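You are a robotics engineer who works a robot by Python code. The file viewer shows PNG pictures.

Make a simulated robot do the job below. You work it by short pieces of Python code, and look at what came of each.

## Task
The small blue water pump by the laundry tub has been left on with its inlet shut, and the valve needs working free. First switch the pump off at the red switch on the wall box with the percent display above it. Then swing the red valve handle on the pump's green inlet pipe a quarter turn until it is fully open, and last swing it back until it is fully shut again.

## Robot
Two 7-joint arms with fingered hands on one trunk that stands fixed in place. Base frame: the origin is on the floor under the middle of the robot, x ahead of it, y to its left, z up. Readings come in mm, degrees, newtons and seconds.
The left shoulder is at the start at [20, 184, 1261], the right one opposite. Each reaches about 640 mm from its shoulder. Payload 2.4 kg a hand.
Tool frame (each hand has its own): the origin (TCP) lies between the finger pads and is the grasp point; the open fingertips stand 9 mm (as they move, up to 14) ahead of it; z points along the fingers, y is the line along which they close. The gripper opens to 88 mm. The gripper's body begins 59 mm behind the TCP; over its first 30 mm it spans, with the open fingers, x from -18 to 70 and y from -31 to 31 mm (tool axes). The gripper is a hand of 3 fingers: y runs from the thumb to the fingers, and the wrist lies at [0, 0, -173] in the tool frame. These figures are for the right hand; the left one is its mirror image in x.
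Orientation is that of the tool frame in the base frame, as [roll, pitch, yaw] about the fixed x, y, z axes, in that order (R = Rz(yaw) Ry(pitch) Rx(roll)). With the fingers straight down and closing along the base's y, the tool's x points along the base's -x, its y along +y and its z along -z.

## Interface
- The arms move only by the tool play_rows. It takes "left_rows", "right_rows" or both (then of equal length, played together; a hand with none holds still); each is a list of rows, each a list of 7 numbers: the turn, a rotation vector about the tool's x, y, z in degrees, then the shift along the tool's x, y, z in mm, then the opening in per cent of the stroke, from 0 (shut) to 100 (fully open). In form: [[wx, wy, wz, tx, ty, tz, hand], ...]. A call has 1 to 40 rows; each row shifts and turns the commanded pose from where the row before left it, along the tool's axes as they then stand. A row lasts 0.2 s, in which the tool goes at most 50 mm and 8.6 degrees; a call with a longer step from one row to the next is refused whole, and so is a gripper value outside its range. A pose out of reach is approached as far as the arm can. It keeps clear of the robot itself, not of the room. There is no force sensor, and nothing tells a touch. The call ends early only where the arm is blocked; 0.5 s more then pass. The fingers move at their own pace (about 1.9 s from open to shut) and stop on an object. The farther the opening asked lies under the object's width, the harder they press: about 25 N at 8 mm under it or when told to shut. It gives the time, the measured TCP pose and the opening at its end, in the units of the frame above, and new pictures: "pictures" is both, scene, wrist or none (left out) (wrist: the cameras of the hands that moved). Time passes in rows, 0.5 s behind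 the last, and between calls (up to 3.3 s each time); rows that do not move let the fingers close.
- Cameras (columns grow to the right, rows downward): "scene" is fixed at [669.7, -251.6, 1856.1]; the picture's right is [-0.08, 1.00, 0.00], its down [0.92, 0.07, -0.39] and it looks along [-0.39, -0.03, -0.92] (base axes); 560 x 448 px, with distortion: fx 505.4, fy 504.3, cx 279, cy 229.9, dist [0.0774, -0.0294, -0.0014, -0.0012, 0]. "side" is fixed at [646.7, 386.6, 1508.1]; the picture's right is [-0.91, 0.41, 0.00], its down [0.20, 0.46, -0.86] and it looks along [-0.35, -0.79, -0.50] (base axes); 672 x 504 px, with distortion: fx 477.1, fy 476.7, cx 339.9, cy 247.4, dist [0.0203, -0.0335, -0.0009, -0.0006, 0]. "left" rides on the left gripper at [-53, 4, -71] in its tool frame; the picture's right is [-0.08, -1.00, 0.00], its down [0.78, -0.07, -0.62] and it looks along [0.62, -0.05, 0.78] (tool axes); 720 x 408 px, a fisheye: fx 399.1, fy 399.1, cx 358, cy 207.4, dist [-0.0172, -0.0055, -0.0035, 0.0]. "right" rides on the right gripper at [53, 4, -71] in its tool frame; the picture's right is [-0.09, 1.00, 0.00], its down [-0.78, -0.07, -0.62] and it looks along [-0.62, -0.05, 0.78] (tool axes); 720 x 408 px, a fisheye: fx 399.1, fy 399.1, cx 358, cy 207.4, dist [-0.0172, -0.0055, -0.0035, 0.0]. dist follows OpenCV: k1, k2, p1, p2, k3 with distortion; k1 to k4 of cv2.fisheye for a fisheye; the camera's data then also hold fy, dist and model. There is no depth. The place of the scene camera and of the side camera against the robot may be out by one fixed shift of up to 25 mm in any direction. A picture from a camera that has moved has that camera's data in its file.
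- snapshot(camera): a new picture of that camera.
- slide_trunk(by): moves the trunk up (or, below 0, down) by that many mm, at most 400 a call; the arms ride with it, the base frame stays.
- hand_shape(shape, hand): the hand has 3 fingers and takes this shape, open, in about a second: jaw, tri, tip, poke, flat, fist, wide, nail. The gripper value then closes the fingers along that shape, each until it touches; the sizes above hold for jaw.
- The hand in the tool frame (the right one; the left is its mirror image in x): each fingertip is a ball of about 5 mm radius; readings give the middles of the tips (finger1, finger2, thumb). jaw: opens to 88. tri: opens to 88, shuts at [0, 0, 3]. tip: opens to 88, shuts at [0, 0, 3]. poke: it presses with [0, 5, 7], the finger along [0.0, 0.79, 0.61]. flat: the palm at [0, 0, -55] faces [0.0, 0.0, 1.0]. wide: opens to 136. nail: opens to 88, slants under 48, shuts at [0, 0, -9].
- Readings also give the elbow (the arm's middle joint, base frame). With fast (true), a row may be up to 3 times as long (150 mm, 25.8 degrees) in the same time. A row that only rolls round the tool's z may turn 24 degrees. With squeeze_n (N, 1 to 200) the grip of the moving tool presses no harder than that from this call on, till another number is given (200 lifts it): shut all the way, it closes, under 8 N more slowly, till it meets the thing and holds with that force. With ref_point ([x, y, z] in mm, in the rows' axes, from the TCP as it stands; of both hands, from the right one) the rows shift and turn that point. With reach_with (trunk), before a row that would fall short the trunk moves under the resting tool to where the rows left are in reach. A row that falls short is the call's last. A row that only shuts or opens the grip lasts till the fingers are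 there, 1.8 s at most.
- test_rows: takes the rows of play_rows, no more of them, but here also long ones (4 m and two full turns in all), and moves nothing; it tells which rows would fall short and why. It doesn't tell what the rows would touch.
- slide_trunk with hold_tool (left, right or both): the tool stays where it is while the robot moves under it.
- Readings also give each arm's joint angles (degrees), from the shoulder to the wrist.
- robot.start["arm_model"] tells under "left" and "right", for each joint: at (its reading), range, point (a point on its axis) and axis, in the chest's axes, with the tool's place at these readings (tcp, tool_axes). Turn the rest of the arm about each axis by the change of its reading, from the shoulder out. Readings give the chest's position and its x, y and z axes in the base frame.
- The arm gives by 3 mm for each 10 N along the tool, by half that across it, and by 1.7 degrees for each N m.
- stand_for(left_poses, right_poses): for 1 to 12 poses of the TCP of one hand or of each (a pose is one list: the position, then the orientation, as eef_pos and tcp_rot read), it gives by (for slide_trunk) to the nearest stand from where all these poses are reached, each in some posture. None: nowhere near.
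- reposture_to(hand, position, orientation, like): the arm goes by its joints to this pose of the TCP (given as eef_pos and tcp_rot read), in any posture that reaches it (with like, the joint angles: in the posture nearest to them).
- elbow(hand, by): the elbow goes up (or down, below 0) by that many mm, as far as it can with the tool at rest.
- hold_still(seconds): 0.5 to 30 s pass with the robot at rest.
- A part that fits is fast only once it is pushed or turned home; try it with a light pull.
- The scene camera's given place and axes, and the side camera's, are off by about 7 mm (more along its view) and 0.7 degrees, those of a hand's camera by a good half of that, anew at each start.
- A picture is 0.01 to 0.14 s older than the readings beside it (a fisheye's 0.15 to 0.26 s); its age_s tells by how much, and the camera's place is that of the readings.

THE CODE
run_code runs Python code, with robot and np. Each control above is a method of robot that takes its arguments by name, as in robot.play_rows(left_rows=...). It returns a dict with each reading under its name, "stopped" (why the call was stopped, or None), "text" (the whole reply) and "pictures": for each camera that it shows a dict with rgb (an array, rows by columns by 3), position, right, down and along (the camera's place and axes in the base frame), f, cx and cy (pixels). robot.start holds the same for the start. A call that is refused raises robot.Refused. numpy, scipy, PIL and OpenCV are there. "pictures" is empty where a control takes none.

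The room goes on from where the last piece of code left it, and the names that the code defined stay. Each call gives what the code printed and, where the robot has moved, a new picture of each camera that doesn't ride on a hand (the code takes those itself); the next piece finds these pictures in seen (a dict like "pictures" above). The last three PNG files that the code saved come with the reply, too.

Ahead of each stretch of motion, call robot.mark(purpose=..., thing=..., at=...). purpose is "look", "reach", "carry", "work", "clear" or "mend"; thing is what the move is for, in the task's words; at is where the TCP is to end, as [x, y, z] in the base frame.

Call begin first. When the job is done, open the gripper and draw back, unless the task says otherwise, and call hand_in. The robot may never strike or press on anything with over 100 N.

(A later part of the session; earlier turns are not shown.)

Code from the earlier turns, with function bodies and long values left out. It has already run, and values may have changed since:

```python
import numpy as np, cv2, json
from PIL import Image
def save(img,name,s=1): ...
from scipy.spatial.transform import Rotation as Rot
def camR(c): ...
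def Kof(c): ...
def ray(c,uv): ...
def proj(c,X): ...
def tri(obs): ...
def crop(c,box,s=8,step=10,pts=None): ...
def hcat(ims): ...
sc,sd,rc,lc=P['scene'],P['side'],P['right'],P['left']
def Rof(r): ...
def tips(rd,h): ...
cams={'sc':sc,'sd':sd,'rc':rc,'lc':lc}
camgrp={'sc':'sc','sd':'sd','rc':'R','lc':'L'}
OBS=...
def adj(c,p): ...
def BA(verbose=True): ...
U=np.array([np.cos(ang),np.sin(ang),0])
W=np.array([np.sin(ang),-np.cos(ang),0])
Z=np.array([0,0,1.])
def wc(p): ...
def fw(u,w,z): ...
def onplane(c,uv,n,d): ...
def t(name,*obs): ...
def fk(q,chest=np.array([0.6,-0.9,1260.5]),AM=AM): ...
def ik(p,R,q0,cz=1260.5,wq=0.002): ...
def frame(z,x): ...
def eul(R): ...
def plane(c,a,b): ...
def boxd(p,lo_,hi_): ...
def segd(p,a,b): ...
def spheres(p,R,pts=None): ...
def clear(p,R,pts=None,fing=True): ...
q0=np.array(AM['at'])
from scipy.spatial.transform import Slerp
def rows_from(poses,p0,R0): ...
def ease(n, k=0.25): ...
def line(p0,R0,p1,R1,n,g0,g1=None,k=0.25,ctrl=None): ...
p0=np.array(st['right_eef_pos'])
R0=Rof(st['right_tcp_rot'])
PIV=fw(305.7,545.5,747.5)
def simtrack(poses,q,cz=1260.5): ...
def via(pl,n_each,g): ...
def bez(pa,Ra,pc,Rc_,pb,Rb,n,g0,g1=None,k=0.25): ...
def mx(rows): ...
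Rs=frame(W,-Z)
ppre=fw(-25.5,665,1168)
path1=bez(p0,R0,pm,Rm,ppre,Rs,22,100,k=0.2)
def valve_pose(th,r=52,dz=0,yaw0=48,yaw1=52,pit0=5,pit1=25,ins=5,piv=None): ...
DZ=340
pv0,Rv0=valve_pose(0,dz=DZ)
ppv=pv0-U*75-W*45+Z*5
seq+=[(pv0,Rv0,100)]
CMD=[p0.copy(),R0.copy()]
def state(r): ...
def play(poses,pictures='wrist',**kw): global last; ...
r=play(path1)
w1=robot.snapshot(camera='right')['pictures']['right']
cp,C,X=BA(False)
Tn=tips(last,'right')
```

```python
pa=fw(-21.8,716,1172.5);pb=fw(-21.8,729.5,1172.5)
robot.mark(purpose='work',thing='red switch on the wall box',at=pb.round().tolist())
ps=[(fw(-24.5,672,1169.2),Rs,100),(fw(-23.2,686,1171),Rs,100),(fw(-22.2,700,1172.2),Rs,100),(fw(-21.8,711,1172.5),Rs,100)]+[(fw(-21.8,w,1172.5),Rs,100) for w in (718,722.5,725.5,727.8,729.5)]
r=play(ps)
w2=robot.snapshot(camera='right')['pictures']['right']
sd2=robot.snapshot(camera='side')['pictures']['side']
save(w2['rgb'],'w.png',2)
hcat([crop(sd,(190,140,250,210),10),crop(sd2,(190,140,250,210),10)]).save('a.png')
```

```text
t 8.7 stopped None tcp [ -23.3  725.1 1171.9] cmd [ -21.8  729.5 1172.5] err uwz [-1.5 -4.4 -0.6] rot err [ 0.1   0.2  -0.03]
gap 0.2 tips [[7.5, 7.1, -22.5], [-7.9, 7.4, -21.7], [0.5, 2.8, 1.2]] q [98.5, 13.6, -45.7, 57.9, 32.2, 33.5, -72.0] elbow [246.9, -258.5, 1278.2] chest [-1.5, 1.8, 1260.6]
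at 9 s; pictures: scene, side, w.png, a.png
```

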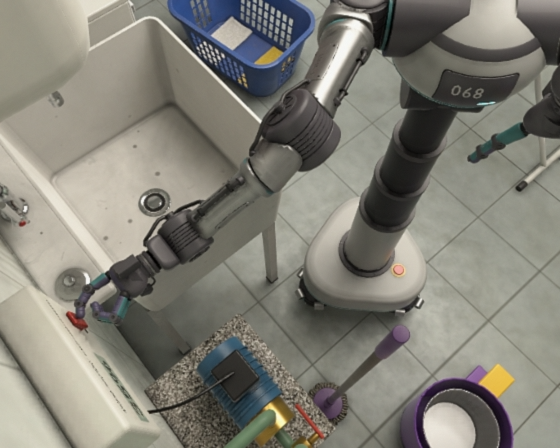

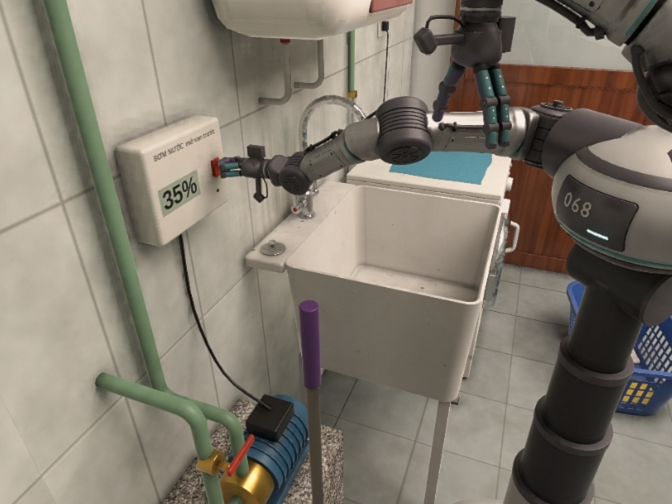

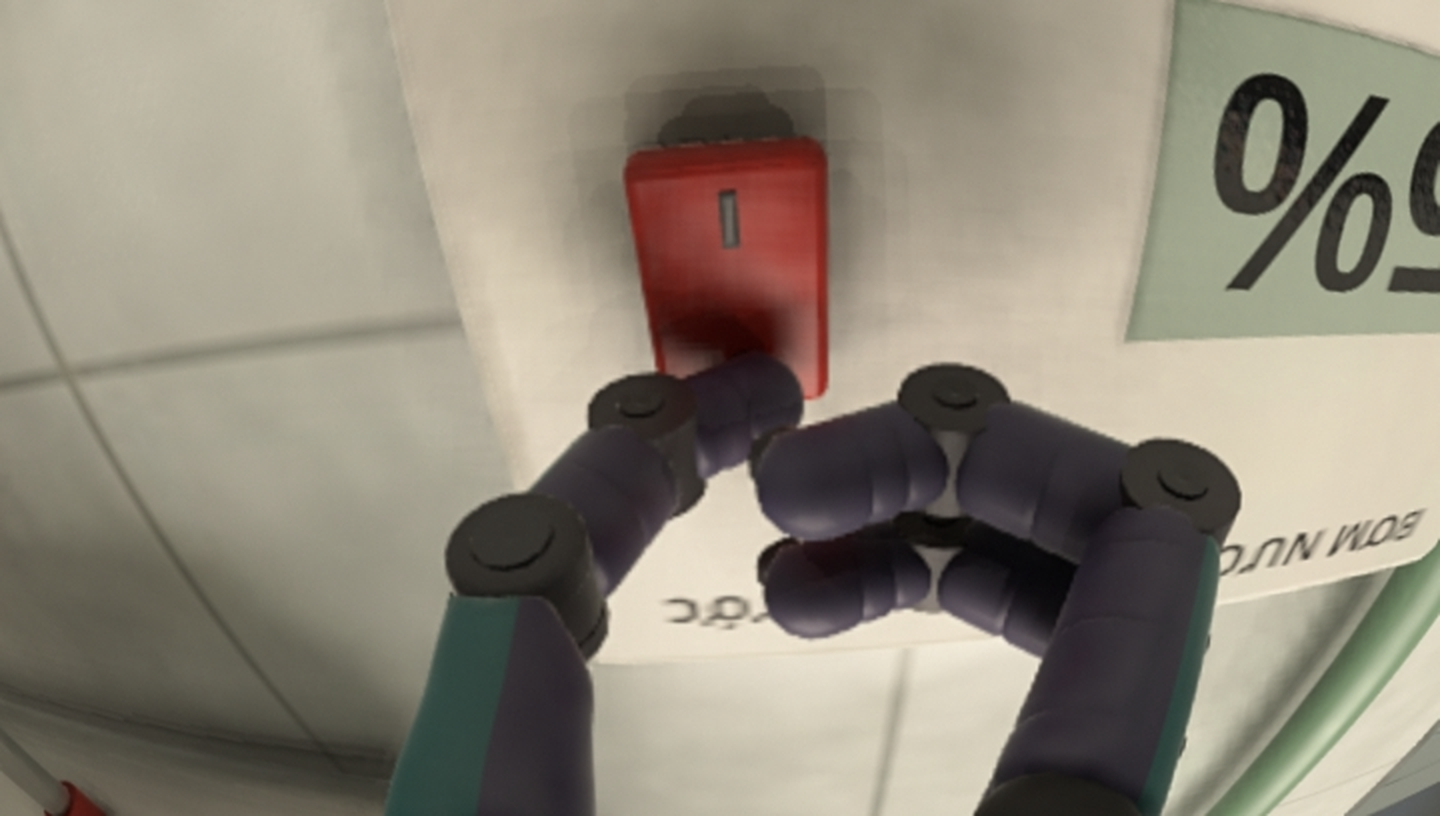

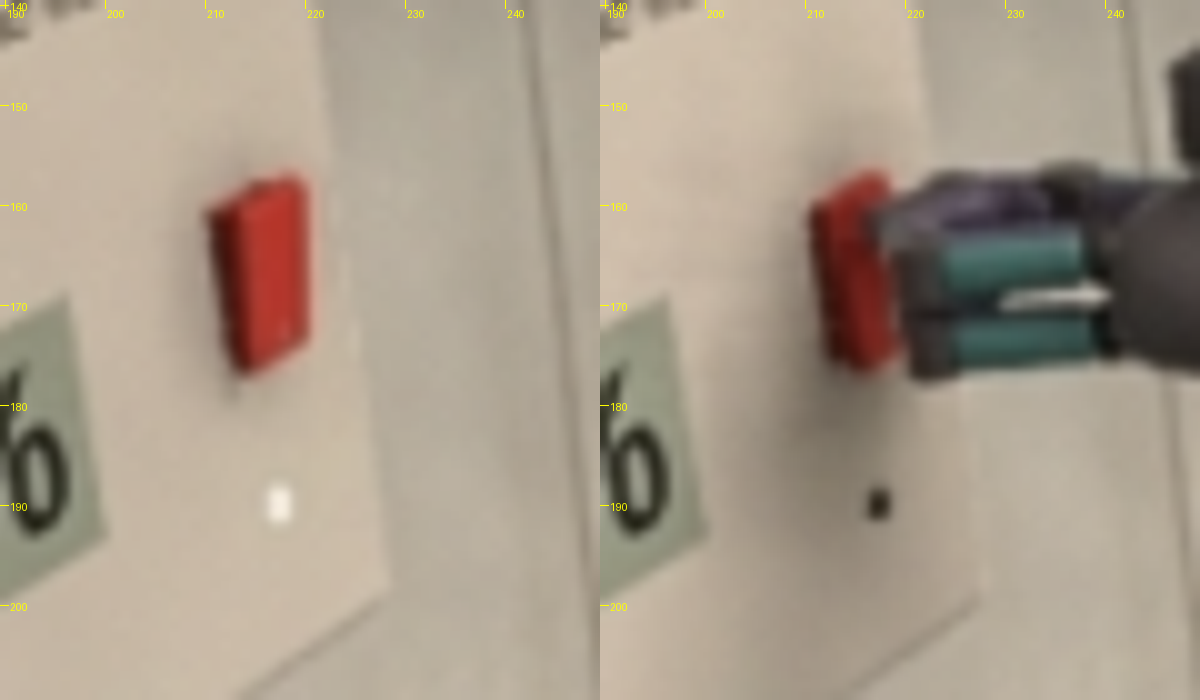

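```python
PIV=fw(307.2,545.8,750.2)
pv0,Rv0=valve_pose(0,dz=DZ)
ppv=pv0-U*72-W*42+Z*2
Rmid=Slerp([0,1],Rot.from_matrix([Rs,Rv0]))(.35).as_matrix()
back=[(fw(-21.8,w,1172.5),Rs,100) for w in (725,716,703)]
pb0=back[-1][0]
s1=Slerp([0,1],Rot.from_matrix([Rs,Rv0]));n=18
tt=(np.arange(n)+.5)/n;v=np.minimum(1,np.minimum(0.75+tt*2,(1-tt)/0.25));ss=np.clip(np.cumsum(v)/v.sum(),0,1)
pc=fw(-15,545,1160)
sw=[((1-s)**2*pb0+2*s*(1-s)*pc+s*s*ppv,s1(s).as_matrix(),100) for s in ss]
path2=back+sw
rows=rows_from(path2,*CMD);print(mx(rows),robot.test_rows(right_rows=rows)['text'])
sm=simtrack(path2,np.array(last['right_joint angles']))
for (p,R,g),(q,e,pts) in list(zip(path2,sm))[::3]: print(wc(p),q.round(),round(e,1),{k:v for k,v in clear(p,R,pts).items() if v<130})
print(wc(ppv))
if mx(rows)[0]<8.6:
    robot.mark(purpose='reach',thing='red valve handle',at=(ppv-Z*DZ).round().tolist())
    r=play(path2,pictures='none')
    print(r['text'])
```

```text
(np.float64(6.6), np.float64(24.7)) every row is in reach
right fingertips at the last pose, as now bent (base frame): [[467.0, -226.0, 1101.0], [467.0, -241.0, 1100.0], [490.0, -232.0, 1095.0]]
[ -21.8  725.  1172.5] [ 99.  13. -46.  60.  32.  35. -72.] 0.0 {'box': 3}
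[ -20.6  686.9 1171.1] [108.   8. -42.  80.  23.  44. -62.] 0.0 {'box': 41}
[  -7.3  634.  1163.3] [121.   9. -34. 100.   7.  54. -47.] 0.0 {'box': 90}
[  20.8  588.5 1151.2] [129.  14. -26. 112.  -3.  61. -36.] 0.0 {}
[  63.5  552.1 1134.9] [130.  19. -17. 116. -10.  66. -27.] 0.0 {}
[ 120.8  524.6 1114.4] [123.  23.  -5. 112. -15.  69. -17.] 0.0 {'heater': 128, 'mop': 126}
[ 175.5  509.4 1095.6] [112.  23.   6. 102. -19.  71.  -8.] 0.0 {'mop': 79}
[ 186.9  507.1 1091.8]
t 13.2 stopped None tcp [ 186.1  507.2 1090.9] cmd [ 186.9  507.1 1091.8] err uwz [-0.8  0.1 -0.9] rot err [0.08 0.   0.19]
gap 0.2 tips [[7.5, 7.1, -22.5], [-7.9, 7.4, -21.7], [0.5, 0.0, 2.5]] q [110.2, 21.6, 7.3, 99.2, -19.4, 70.8, -4.4] elbow [236.5, -272.0, 1310.6] chest [0.8, 0.5, 1258.8]
t: 13.2
left_eef_pos: [325.5, -13.5, 1357.5]
left_tcp_rot: [-180.0, -0.1, -179.9]
left_finger_gap: 88.1
left_shape: jaw
left_fingertips: [[-7.7, 49.3, 3.2], [7.8, 48.2, 3.1], [0.0, -50.5, 3.1]]
left_joint angles: [134.6, -7.9, 81.2, 37.5, 130.4, 115.2, -38.8]
left_elbow: [191.4, 126.5, 1421.7]
right_eef_pos: [487.8, -232.2, 1090.9]
right_tcp_rot: [95.1, -5.7, 91.9]
right_finger_gap: 0.2
right_shape: poke
right_fingertips: [[7.5, 7.1, -22.5], [-7.9, 7.4, -21.7], [0.5, 0.0, 2.5]]
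right_joint angles: [110.2, 21.6, 7.3, 99.2, -19.4, 70.8, -4.4]
right_elbow: [236.5, -272.0, 1310.6]
right joints allow a turn about the tool's z of: [270.0, -220.0]
trunk travel left (down, up): [-474.0, 356.0]
chest position: [0.8, 0.5, 1258.8]
chest axes: [[1.0, 0.0, -0.0003], [0.0, 1.0, 0.0001], [0.0003, -0.0001, 1.0]]
at 13 s; pictures: scene, side
```

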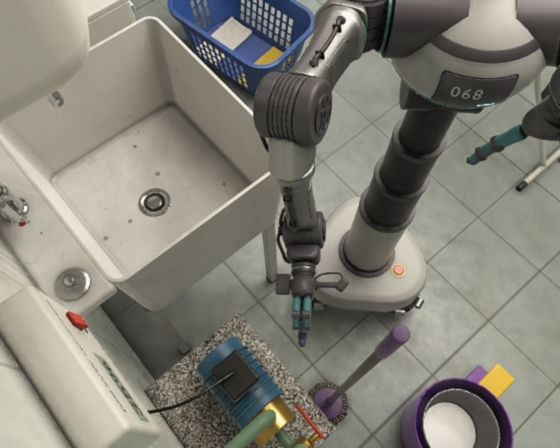

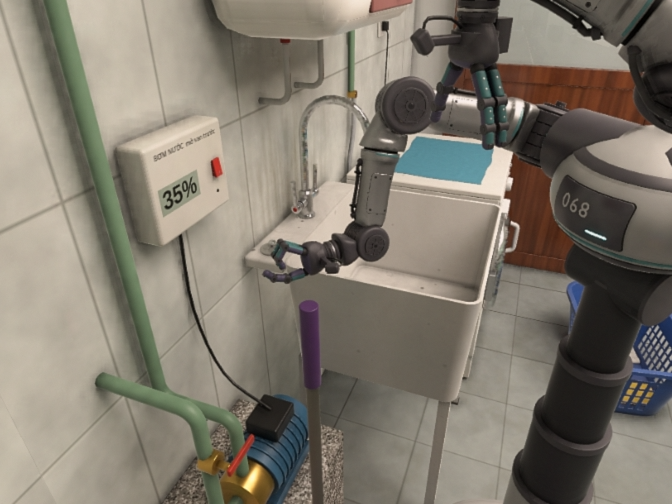

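```python
r=robot.hand_shape(shape='jaw',hand='right')
r=robot.slide_trunk(by=-DZ)
CMD[0]=CMD[0]-Z*DZ
last=r;state(r);print(r['text'])
w3=robot.snapshot(camera='right')['pictures']['right']
save(w3['rgb'],'w.png',2)
```

```text
t 18.8 stopped None tcp [186.2 508.  751.8] cmd [186.9 507.1 751.8] err uwz [-0.7  0.9  0. ] rot err [-0.02  0.1   0.18]
gap 87.1 tips [[7.9, 48.6, 3.9], [-8.0, 49.2, 3.5], [0.3, -50.1, 3.0]] q [109.9, 22.3, 8.0, 99.3, -19.8, 70.7, -5.2] elbow [236.5, -270.6, 974.4] chest [0.9, -0.5, 922.4]
t: 18.8
left_eef_pos: [325.0, -11.9, 1019.3]
left_tcp_rot: [-180.0, -0.1, -179.9]
left_finger_gap: 88.1
left_shape: jaw
left_fingertips: [[-7.7, 49.3, 3.2], [7.8, 48.2, 3.1], [0.0, -50.5, 3.1]]
left_joint angles: [134.5, -7.8, 81.0, 37.9, 130.5, 115.0, -38.7]
left_elbow: [189.1, 130.5, 1081.5]
right_eef_pos: [488.5, -232.7, 751.8]
right_tcp_rot: [95.0, -5.7, 92.0]
right_finger_gap: 87.1
right_shape: jaw
right_fingertips: [[7.9, 48.6, 3.9], [-8.0, 49.2, 3.5], [0.3, -50.1, 3.0]]
right_joint angles: [109.9, 22.3, 8.0, 99.3, -19.8, 70.7, -5.2]
right_elbow: [236.5, -270.6, 974.4]
trunk travel left (down, up): [-134.0, 696.0]
chest position: [0.9, -0.5, 922.4]
chest axes: [[1.0, 0.0, -0.0003], [0.0, 1.0, 0.0001], [0.0003, -0.0001, 1.0]]
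at 19 s; pictures: scene, side, w.png
```

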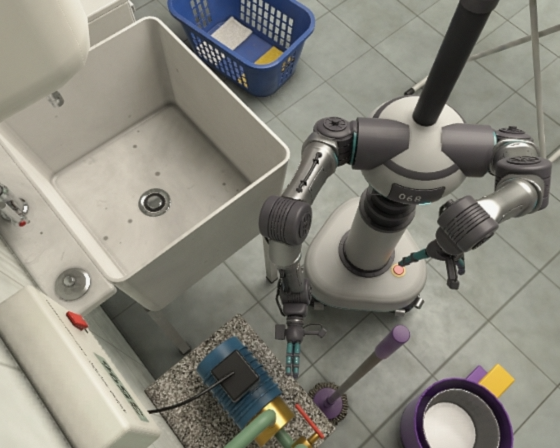

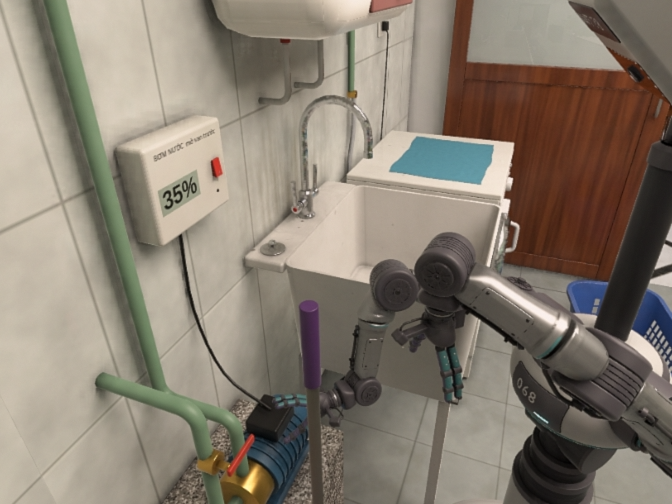

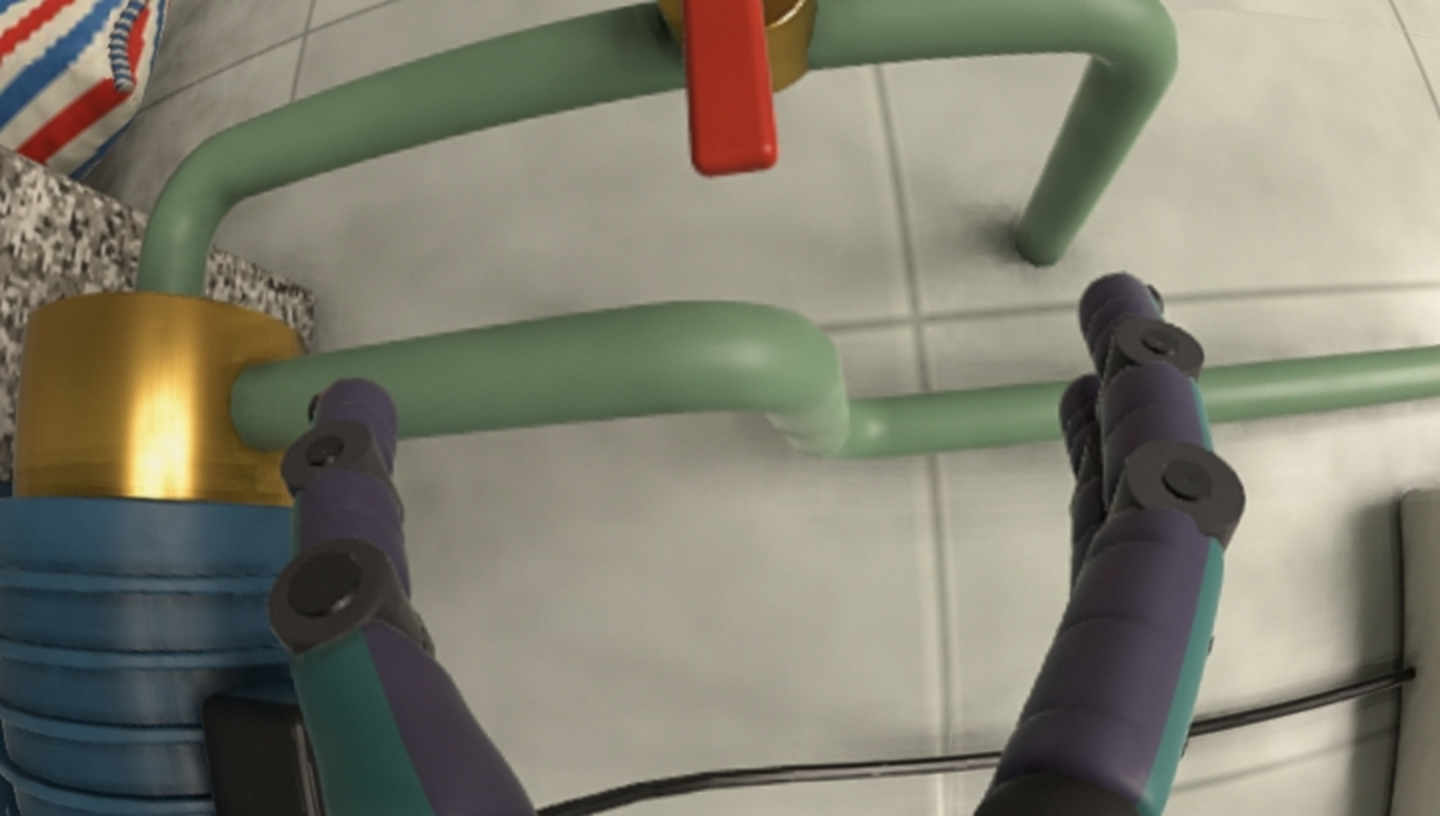

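```python
def wadj(c): return adj(c,cp['R'])
W3=wadj(w3);print(wc(W3['position']))
crop(w3,(300,0,440,110),9).save('a.png')
for uv in [(346,86),(388,82),(367,86.5),(341.5,5),(381.5,5),(345,60),(386,60)]:
    print(uv,wc(onplane(W3,uv,W,542)),wc(onplane(W3,uv,W,546)))
for uv in [(400,35),(400,-2),(320,3),(320,49),(520,24)]:
    print('pipe',uv,wc(onplane(W3,uv,W,600)))
print(proj(W3,[fw(238.4,546.3,750.7),PIV]))
sdn=seen['side'];scn=seen['scene']
Tn=tips(last,'right')
hcat([crop(sdn,(185,380,325,504),6,pts=proj(C['sd'],Tn)),crop(scn,(250,300,380,448),6,pts=proj(C['sc'],Tn))]).save('b.png')
```

```text
[168.6 417.6 766.2]
(346, 86) [233.4 542.  742.4] [235.5 546.  741.6]
(388, 82) [232.7 542.  757.2] [234.8 546.  756.9]
(367, 86.5) [232.  542.  749.8] [234.1 546.  749.2]
(341.5, 5) [270.6 542.  742.6] [273.9 546.  741.8]
(381.5, 5) [267.3 542.  758.1] [270.5 546.  757.9]
(345, 60) [244.3 542.  742.6] [246.7 546.  741.8]
(386, 60) [241.7 542.  757.4] [244.1 546.  757.1]
pipe (400, 35) [290.6 600.  762.2]
pipe (400, -2) [316.8 600.  765.3]
pipe (320, 3) [322.9 600.  718.8]
pipe (320, 49) [289.4 600.  718. ]
pipe (520, 24) [291.6 600.  828.9]
[[370.20246804  75.92165718]
 [356.55938026 -51.77920265]]
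at 19 s; pictures: a.png, b.png
```

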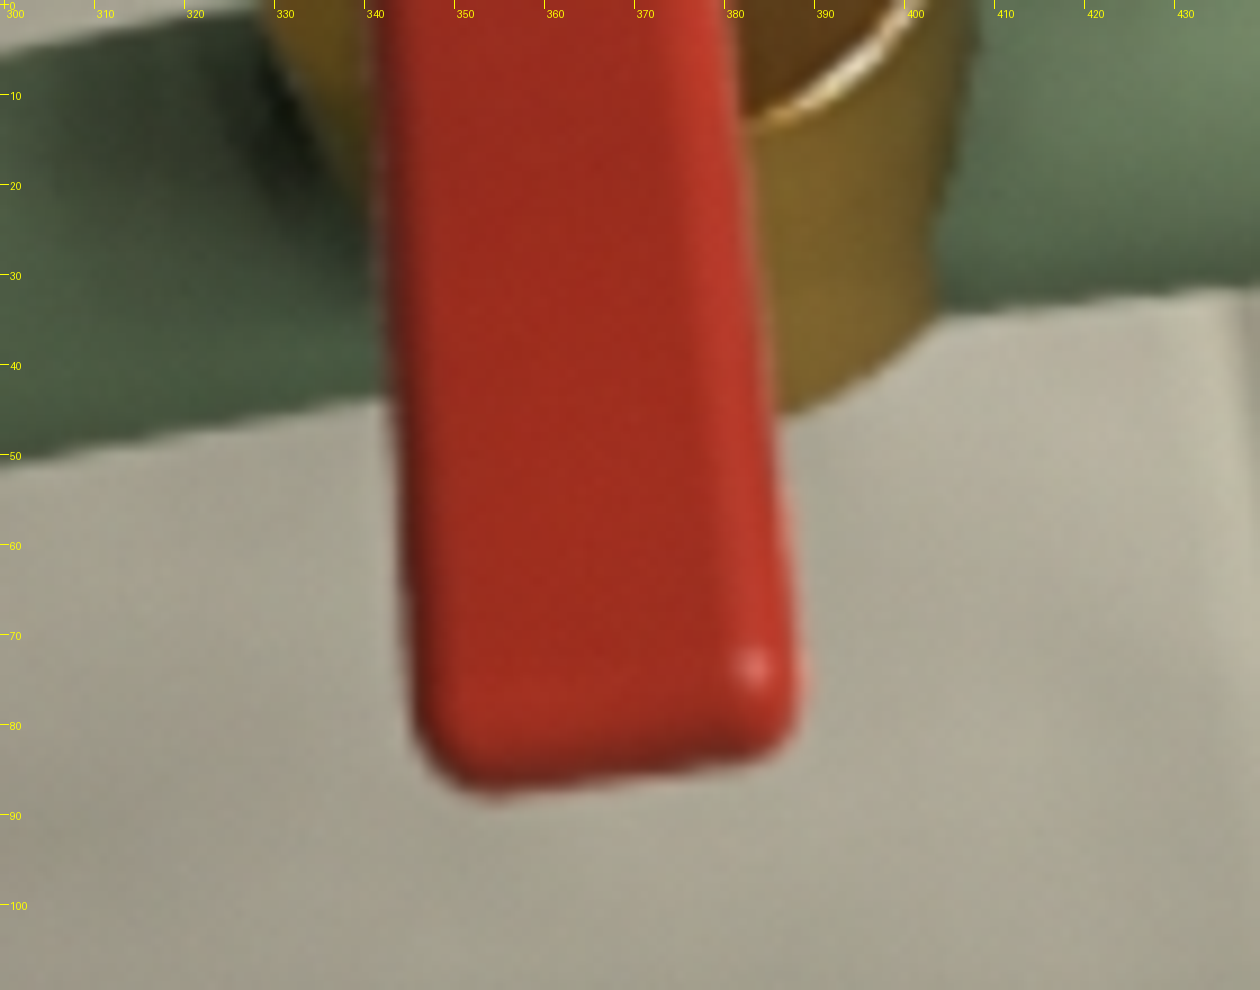

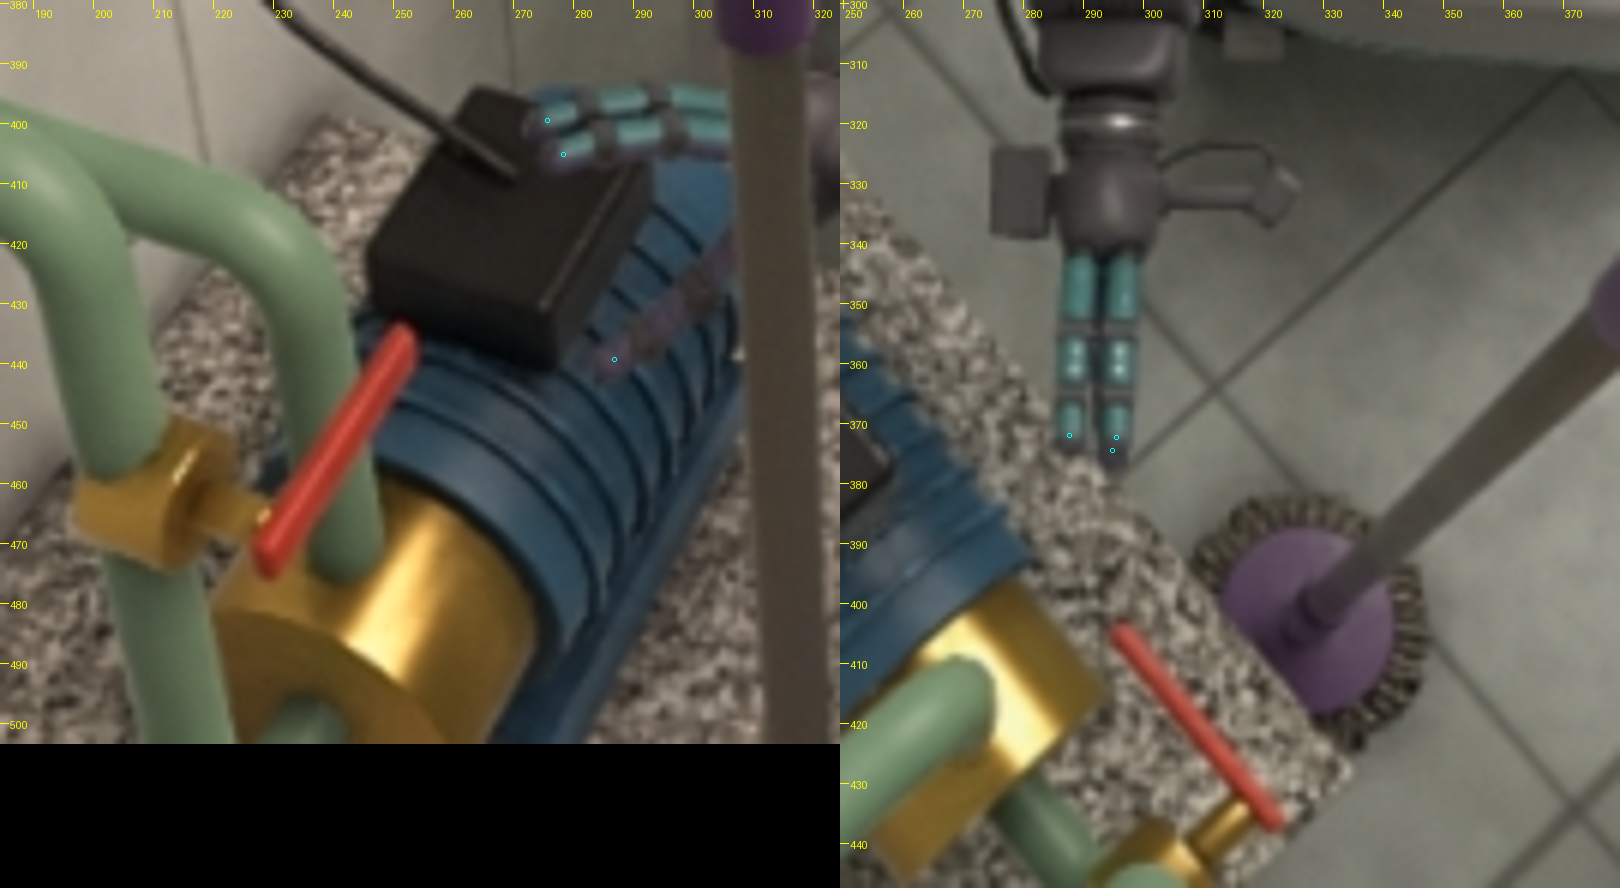

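```python
PIV=fw(307.0,545.8,750.0)
def vp(th,r=52):
    s=min(abs(th)/90,1.05)
    return valve_pose(th,r=r,yaw0=48,yaw1=50,pit0=5,pit1=25,ins=7+2*s,piv=PIV)
pg,Rg=vp(0)
robot.mark(purpose='reach',thing='red valve handle',at=pg.round().tolist())
ps=line(CMD[0],CMD[1],pg,Rg,9,100,42,k=0.3)
ps+=[(pg,Rg,0)]
r=play(ps)
w4=robot.snapshot(camera='right')['pictures']['right']
save(w4['rgb'],'w.png',2)
```

```text
t 22.7 stopped None tcp [260.1 550.2 748.5] cmd [260.2 550.5 749.4] err uwz [-0.1 -0.3 -0.9] rot err [-0.03 -0.09  0.3 ]
gap 6.9 tips [[8.3, 12.9, 4.7], [-8.5, 2.7, 2.9], [0.3, -9.6, 2.8]] q [99.1, 13.9, 13.2, 67.9, -15.6, 51.2, -1.2] elbow [256.7, -236.8, 934.3] chest [1.0, -0.5, 922.3]
at 23 s; pictures: scene, side, w.png
```

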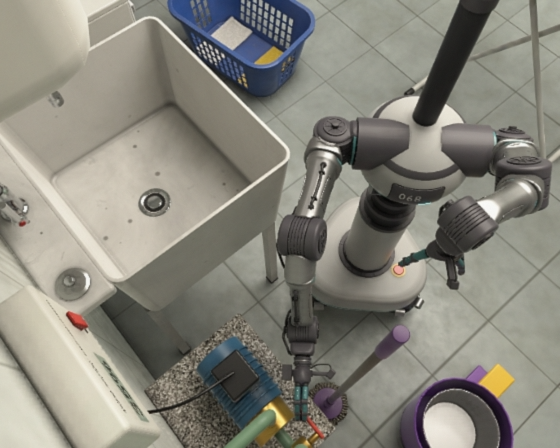

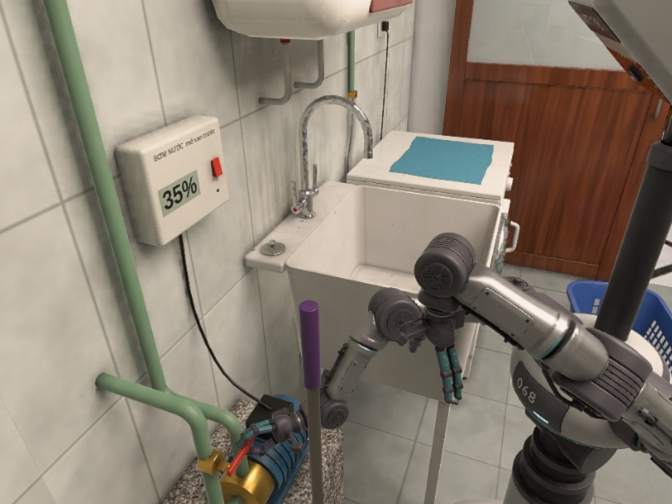

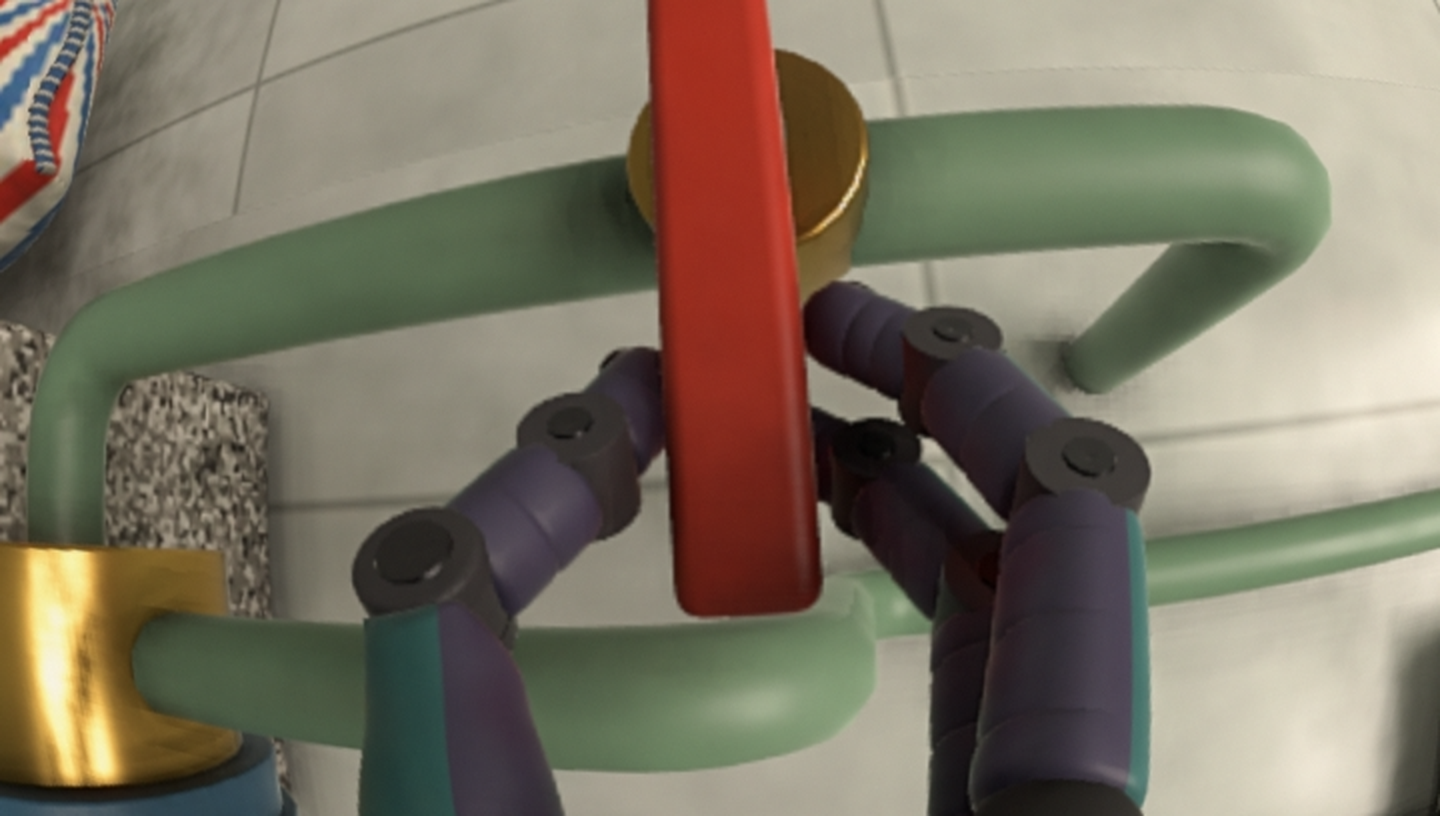

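```python
W4=wadj(w4);print(wc(W4['position']))
for w in (568,572,576): print('body face',wc(onplane(W4,(373.5,73),W,w)))
for uv in [(338,298),(410,296),(374,307),(325,5),(385,5)]: print(uv,wc(onplane(W4,uv,W,543)))
print(wc(tri([(W4,(374,307)),(W3,(367,86.5))])[0]))
robot.mark(purpose='work',thing='red valve handle: swing it open',at=vp(90)[0].round().tolist())
r=play([(*vp(a),0) for a in (1,2.7,4.5,6)])
w5=robot.snapshot(camera='right')['pictures']['right']
save(w5['rgb'],'w.png',2)
sd5=robot.snapshot(camera='side')['pictures']['side']
hcat([crop(seen['side'],(185,400,305,504),6),crop(sd5,(185,400,305,504),6)]).save('a.png')
```

```text
[241.7 459.4 763.1]
body face [301.6 568.  750.9]
body face [303.8 572.  750.4]
body face [306. 576. 750.]
(338, 298) [236.9 543.  742.2]
(410, 296) [236.4 543.  757.6]
(374, 307) [234.6 543.  749.9]
(325, 5) [311.6 543.  742.5]
(385, 5) [308.1 543.  758.4]
[234.3 546.4 749.3]
t 23.9 stopped None tcp [260.1 558.1 753.4] cmd [260.6 550.5 754.6] err uwz [-0.5  7.6 -1.2] rot err [ 0.28 -0.38  0.55]
gap 2.2 tips [[7.7, 5.8, 2.2], [-7.5, -6.4, -1.7], [-0.9, 1.1, -1.6]] q [100.7, 12.5, 10.3, 67.2, -14.5, 48.4, -5.7] elbow [256.0, -230.0, 941.0] chest [1.6, -1.2, 921.9]
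at 24 s; pictures: scene, side, w.png, a.png
```

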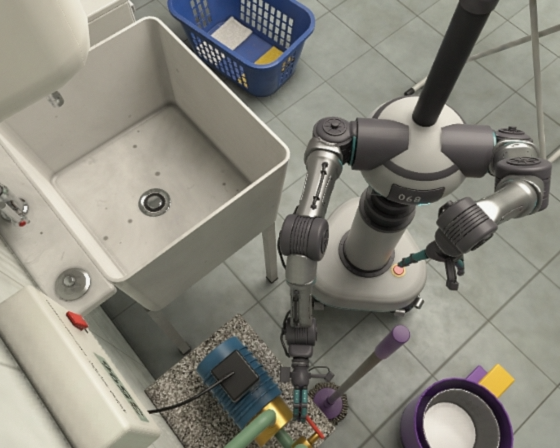

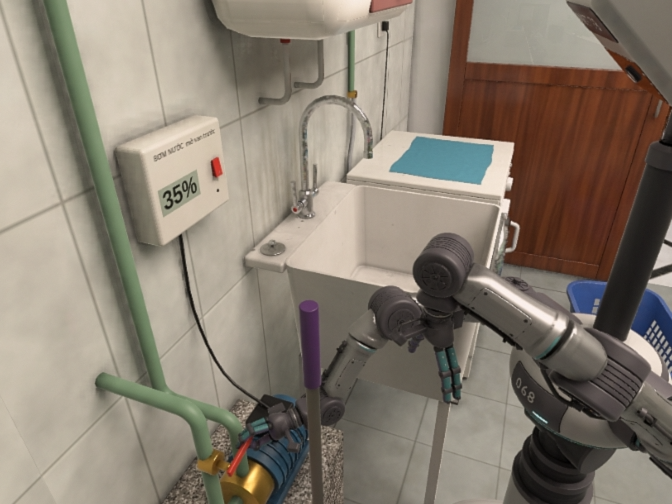

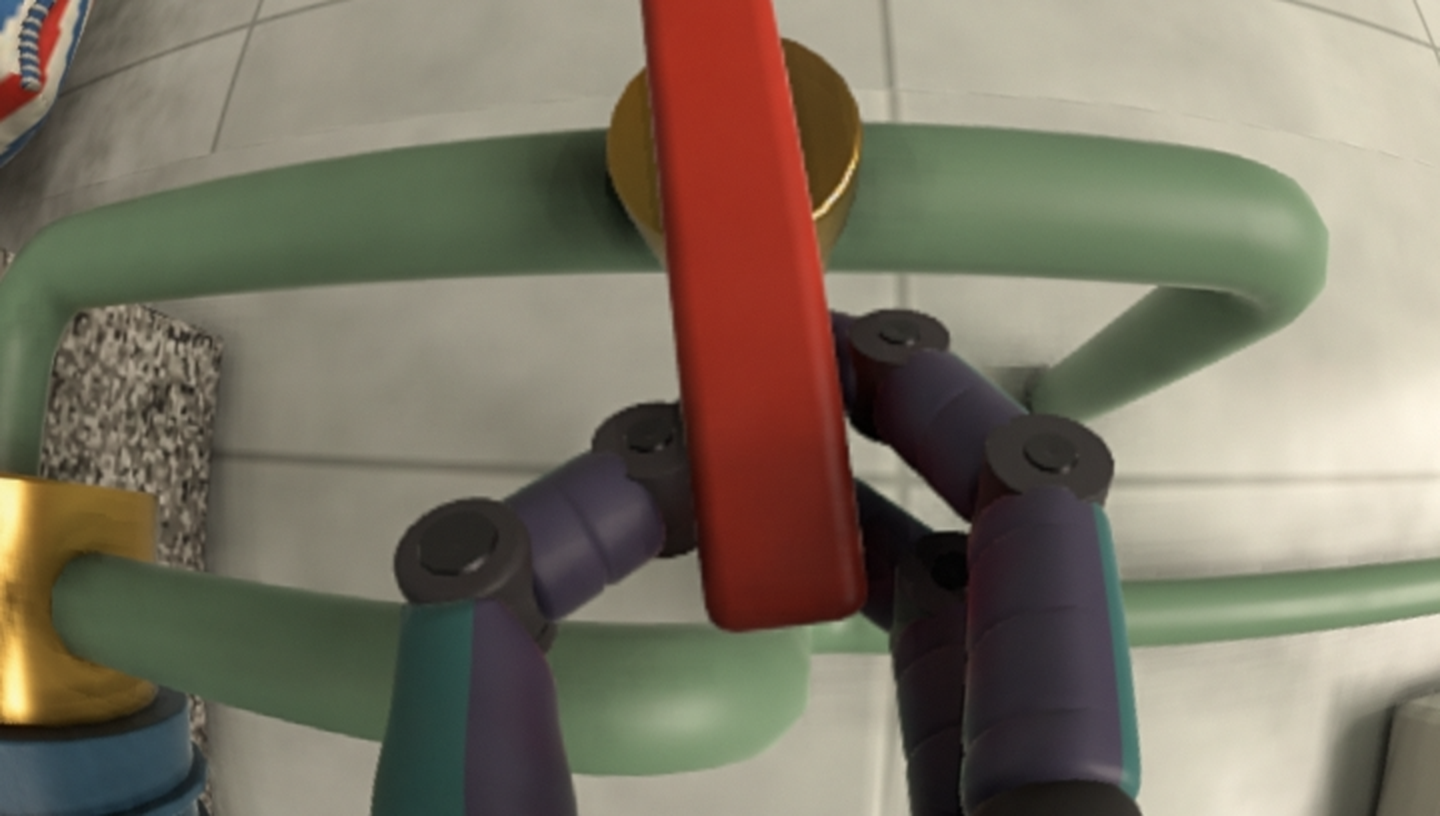

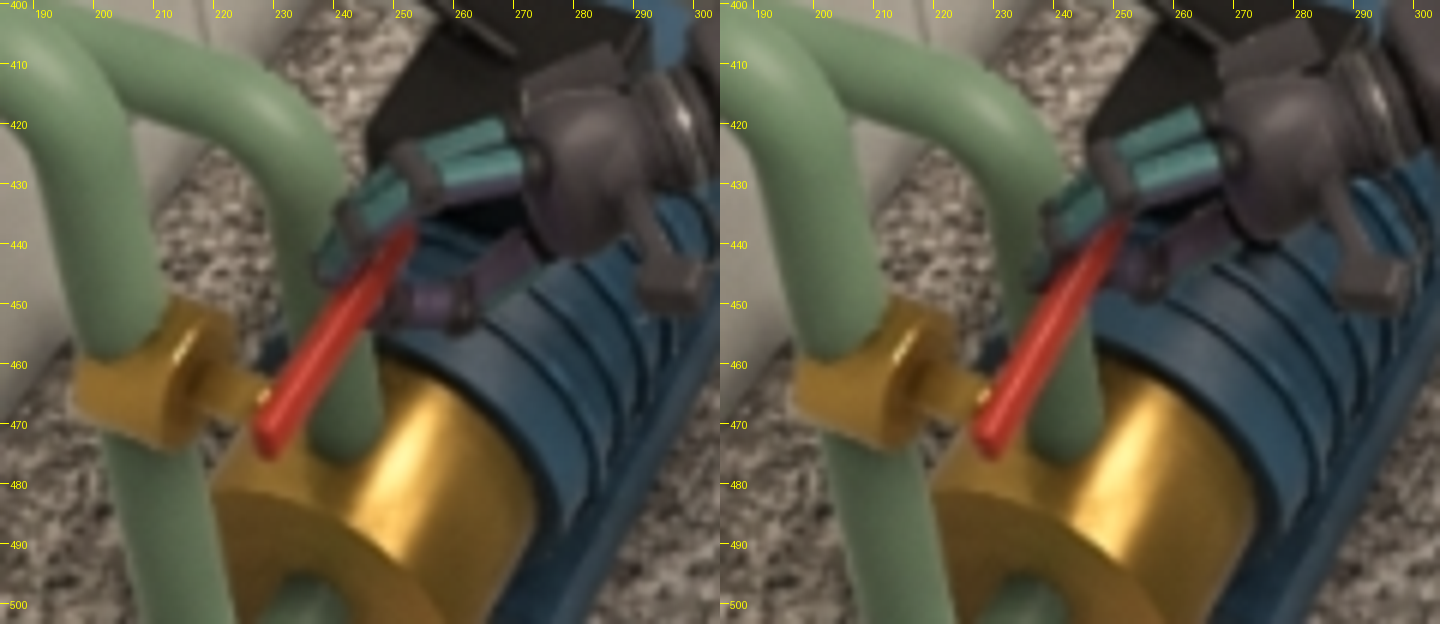

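```python
def redmask(img):
    a=img.astype(float);return (a[...,0]>1.8*a[...,1])&(a[...,0]>1.8*a[...,2])&(a[...,0]>55)
def handle_angle(c,show=False):
    m=redmask(c['rgb']).astype(np.uint8)
    m=cv2.morphologyEx(m,cv2.MORPH_OPEN,np.ones((2,2),np.uint8))
    # sample the handle's front plane on a grid and look at the mask there
    us,zs=np.meshgrid(np.arange(215,400,.5),np.arange(660,845,.5))
    Pw=us[...,None]*U+zs[...,None]*Z+544.5*W
    uv=proj(c,Pw.reshape(-1,3)).reshape(*us.shape,2).astype(np.float32)
    g=cv2.remap(m*255,uv[...,0],uv[...,1],cv2.INTER_LINEAR)>127
    im=cv2.remap(c['rgb'],uv[...,0],uv[...,1],cv2.INTER_CUBIC)
    n,lab,stt,_=cv2.connectedComponentsWithStats(g.astype(np.uint8))
    g=lab==1+np.argmax(stt[1:,4])
    pts=np.stack([us[g],zs[g]],1);mu=pts.mean(0);d=np.linalg.svd(pts-mu,full_matrices=False)[2][0]
    if d@(mu-[307,750])<0:d=-d
    for it in range(3):
        nn=np.array([d[1],-d[0]]);s=(pts-mu)@d;e=(pts-mu)@nn
        bins=np.arange(s.min()+8,s.max()-6,2.);mid=np.array([[b,(e[abs(s-b)<1].max()+e[abs(s-b)<1].min())/2,np.ptp(e[abs(s-b)<1])] for b in bins])
        k,b0=np.polyfit(mid[:,0],mid[:,1],1);mu=mu+nn*b0;d=d+nn*k;d/=np.linalg.norm(d)
    s=(pts-mu)@d
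    print('angle %.1f'%np.degrees(np.arctan2(d[1],-d[0])),'mid',mu.round(1),'ends',(mu+d*s.max()).round(1),(mu+d*s.min()).round(1),'width',mid[:,2].min().round(1),mid[:,2].max().round(1))
    return Image.fromarray(im[::-1,::-1]).resize((555,555))
W5=wadj(w5)
hcat([handle_angle(W4),handle_angle(W5)]).save('a.png')
```

```text
angle 0.1 mid [274.  750.2] ends [234.5 750.2] [314.5 750.1] width 14.5 16.5
angle 9.0 mid [272.4 755.5] ends [235.9 761.3] [309.6 749.6] width 14.9 16.1
at 24 s; pictures: a.png
```

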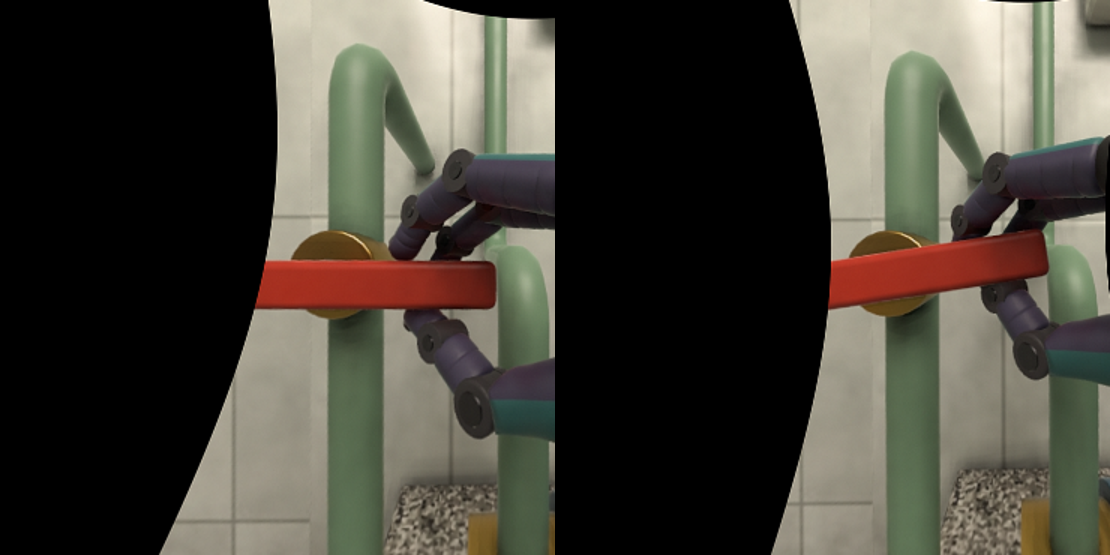

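```python
PIV=fw(306.2,545.8,750.1)
def Rv(th):
    s=np.clip(th/90,0,1.05)
    return valve_pose(th,yaw0=48,yaw1=46,pit0=5,pit1=25,piv=PIV)[1]
def ht(th):
    a=np.radians(th);return -U*np.cos(a)+Z*np.sin(a),U*np.sin(a)+Z*np.cos(a)
def push_pose(th,who,G,dw=0,r=52,off=13.2):
    h,t_=ht(th);R=Rv(th)
    if who=='thumb': tgt=PIV+r*h-off*t_;b=np.array([0,-(G/2+5.6),3.3])
    else: tgt=PIV+r*h+off*t_;b=np.array([8,G/2+5,3.8])
    return tgt+dw*W-R@b+Z*0.9,R
G=15.;g=G/88*100
ths=9+(92.5-9)*ease(17,0.2)
ps=[]
for th in ths:
    dw=5.0*np.clip(1-(th-9)/28,0,1)
    ps.append((*push_pose(th,'thumb',G,dw),g))
rows=rows_from(ps,*CMD);print(mx(rows),robot.test_rows(right_rows=rows)['text'])
sm=simtrack(ps,np.array(last['right_joint angles']),922)
for th,(p,R,_),(q,e,pts) in list(zip(ths,ps,sm))[::2]: print(round(th),wc(p),q.round(),round(e,1),{k:v for k,v in clear(p,R,pts,fing=False).items() if v<70})
print(np.round(rows[:3],1))
```

```text
(np.float64(7.7), np.float64(10.0)) every row is in reach
right fingertips at the last pose, as now bent (base frame): [[588.0, -165.0, 796.0], [591.0, -177.0, 813.0], [588.0, -170.0, 805.0]]
10 [252.5 548.4 760.3] [104.  12.   8.  74. -13.  51. -10.] 0.0 {'tub': 60, 'mop': 36, 'outlet': 55}
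17 [254.  545.8 766.6] [107.   9.   4.  76. -11.  49. -17.] 0.0 {'tub': 60, 'mop': 33, 'outlet': 59}
29 [258.2 541.6 776.7] [111.   3.  -2.  78.  -8.  46. -26.] 0.0 {'tub': 60, 'mop': 32, 'outlet': 66}
42 [264.2 538.4 785.4] [113.  -2.  -7.  79.  -6.  41. -33.] 0.0 {'tub': 60, 'mop': 32}
54 [271.6 536.9 792.8] [114.  -7. -12.  77.  -7.  36. -39.] 0.0 {'tub': 60, 'mop': 35}
66 [280.3 535.8 798.5] [115. -10. -16.  75.  -9.  30. -44.] 0.0 {'tub': 60, 'mop': 38}
78 [290.  534.9 802.5] [114. -13. -18.  71. -14.  24. -47.] 0.0 {'tub': 60, 'mop': 34}
89 [299.  534.3 804.3] [114. -13. -19.  67. -19.  18. -49.] 0.0 {'tub': 60, 'mop': 27}
93 [302.1 534.2 804.6] [114. -13. -18.  65. -21.  16. -50.] 0.0 {'tub': 60, 'mop': 24}
[[ 0.9 -0.3 -4.9 -3.9  4.6 -8.  17. ]
 [ 0.6  0.  -3.4  0.7  2.5 -0.6 17. ]
 [ 1.   0.1 -5.6  1.2  4.1 -0.8 17. ]]
at 24 s; pictures: scene, side
```

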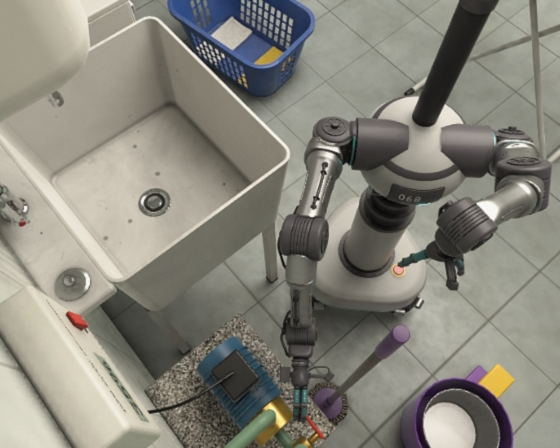

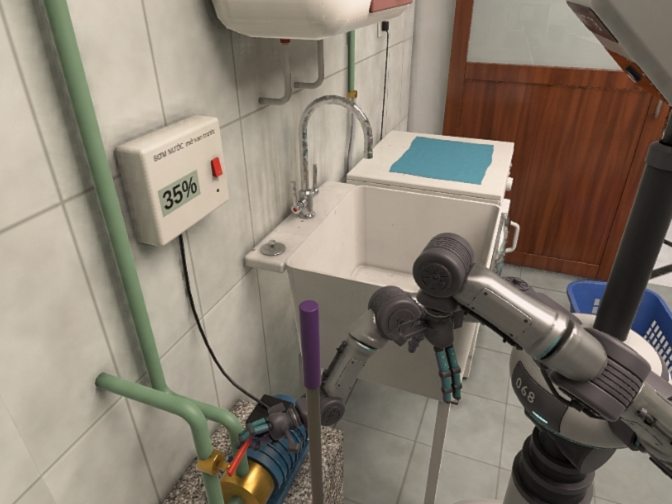

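```python
def Rv(th):
    return valve_pose(th,yaw0=48,yaw1=49,pit0=5,pit1=25,piv=PIV)[1]
ps=[(CMD[0].copy(),CMD[1].copy(),g)]
for th in ths:
    b=np.clip(1-(th-9)/28,0,1)
    ps.append((*push_pose(th,'thumb',G,5.5*b,r=52-6*b),g))
rows=rows_from(ps,*CMD);print(mx(rows),np.round(rows[:3],1))
r=play(ps)
w6=robot.snapshot(camera='right')['pictures']['right']
save(w6['rgb'],'w.png',2)
sd6=robot.snapshot(camera='side')['pictures']['side'];sc6=robot.snapshot(camera='scene')['pictures']['scene']
hcat([crop(sd6,(175,385,325,504),6),crop(sc6,(280,330,400,448),6)]).save('a.png')
W6=wadj(w6);D6=adj(sd6,cp['sd'])
hcat([handle_angle(W6),handle_angle(D6)]).save('b.png')
```

```text
(np.float64(7.8), np.float64(5.8)) [[ 0.   0.   0.   0.   0.   0.  17. ]
 [ 0.9  0.  -4.9 -0.5  4.3 -3.3 17. ]
 [ 0.6  0.1 -3.4  0.4  2.2 -1.1 17. ]]
t 29.0 stopped None tcp [299.1 533.7 803.3] cmd [301.5 533.8 804.6] err uwz [-2.4 -0.1 -1.3] rot err [0.09 0.1  0.2 ]
gap 15.3 tips [[7.8, 13.3, 3.1], [-8.3, 12.6, 4.2], [0.0, -13.4, 3.3]] q [114.1, -10.4, -16.6, 65.6, -29.6, 18.6, -46.1] elbow [247.3, -151.1, 995.0] chest [0.5, 1.1, 921.4]
angle 90.8 mid [306.8 786.1] ends [307.2 821.6] [306.3 750.6] width 16.5 20.5
angle 90.0 mid [308.7 776.4] ends [308.8 823. ] [308.7 728.5] width 9.0 24.0
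at 29 s; pictures: scene, side, w.png, a.png, b.png
```

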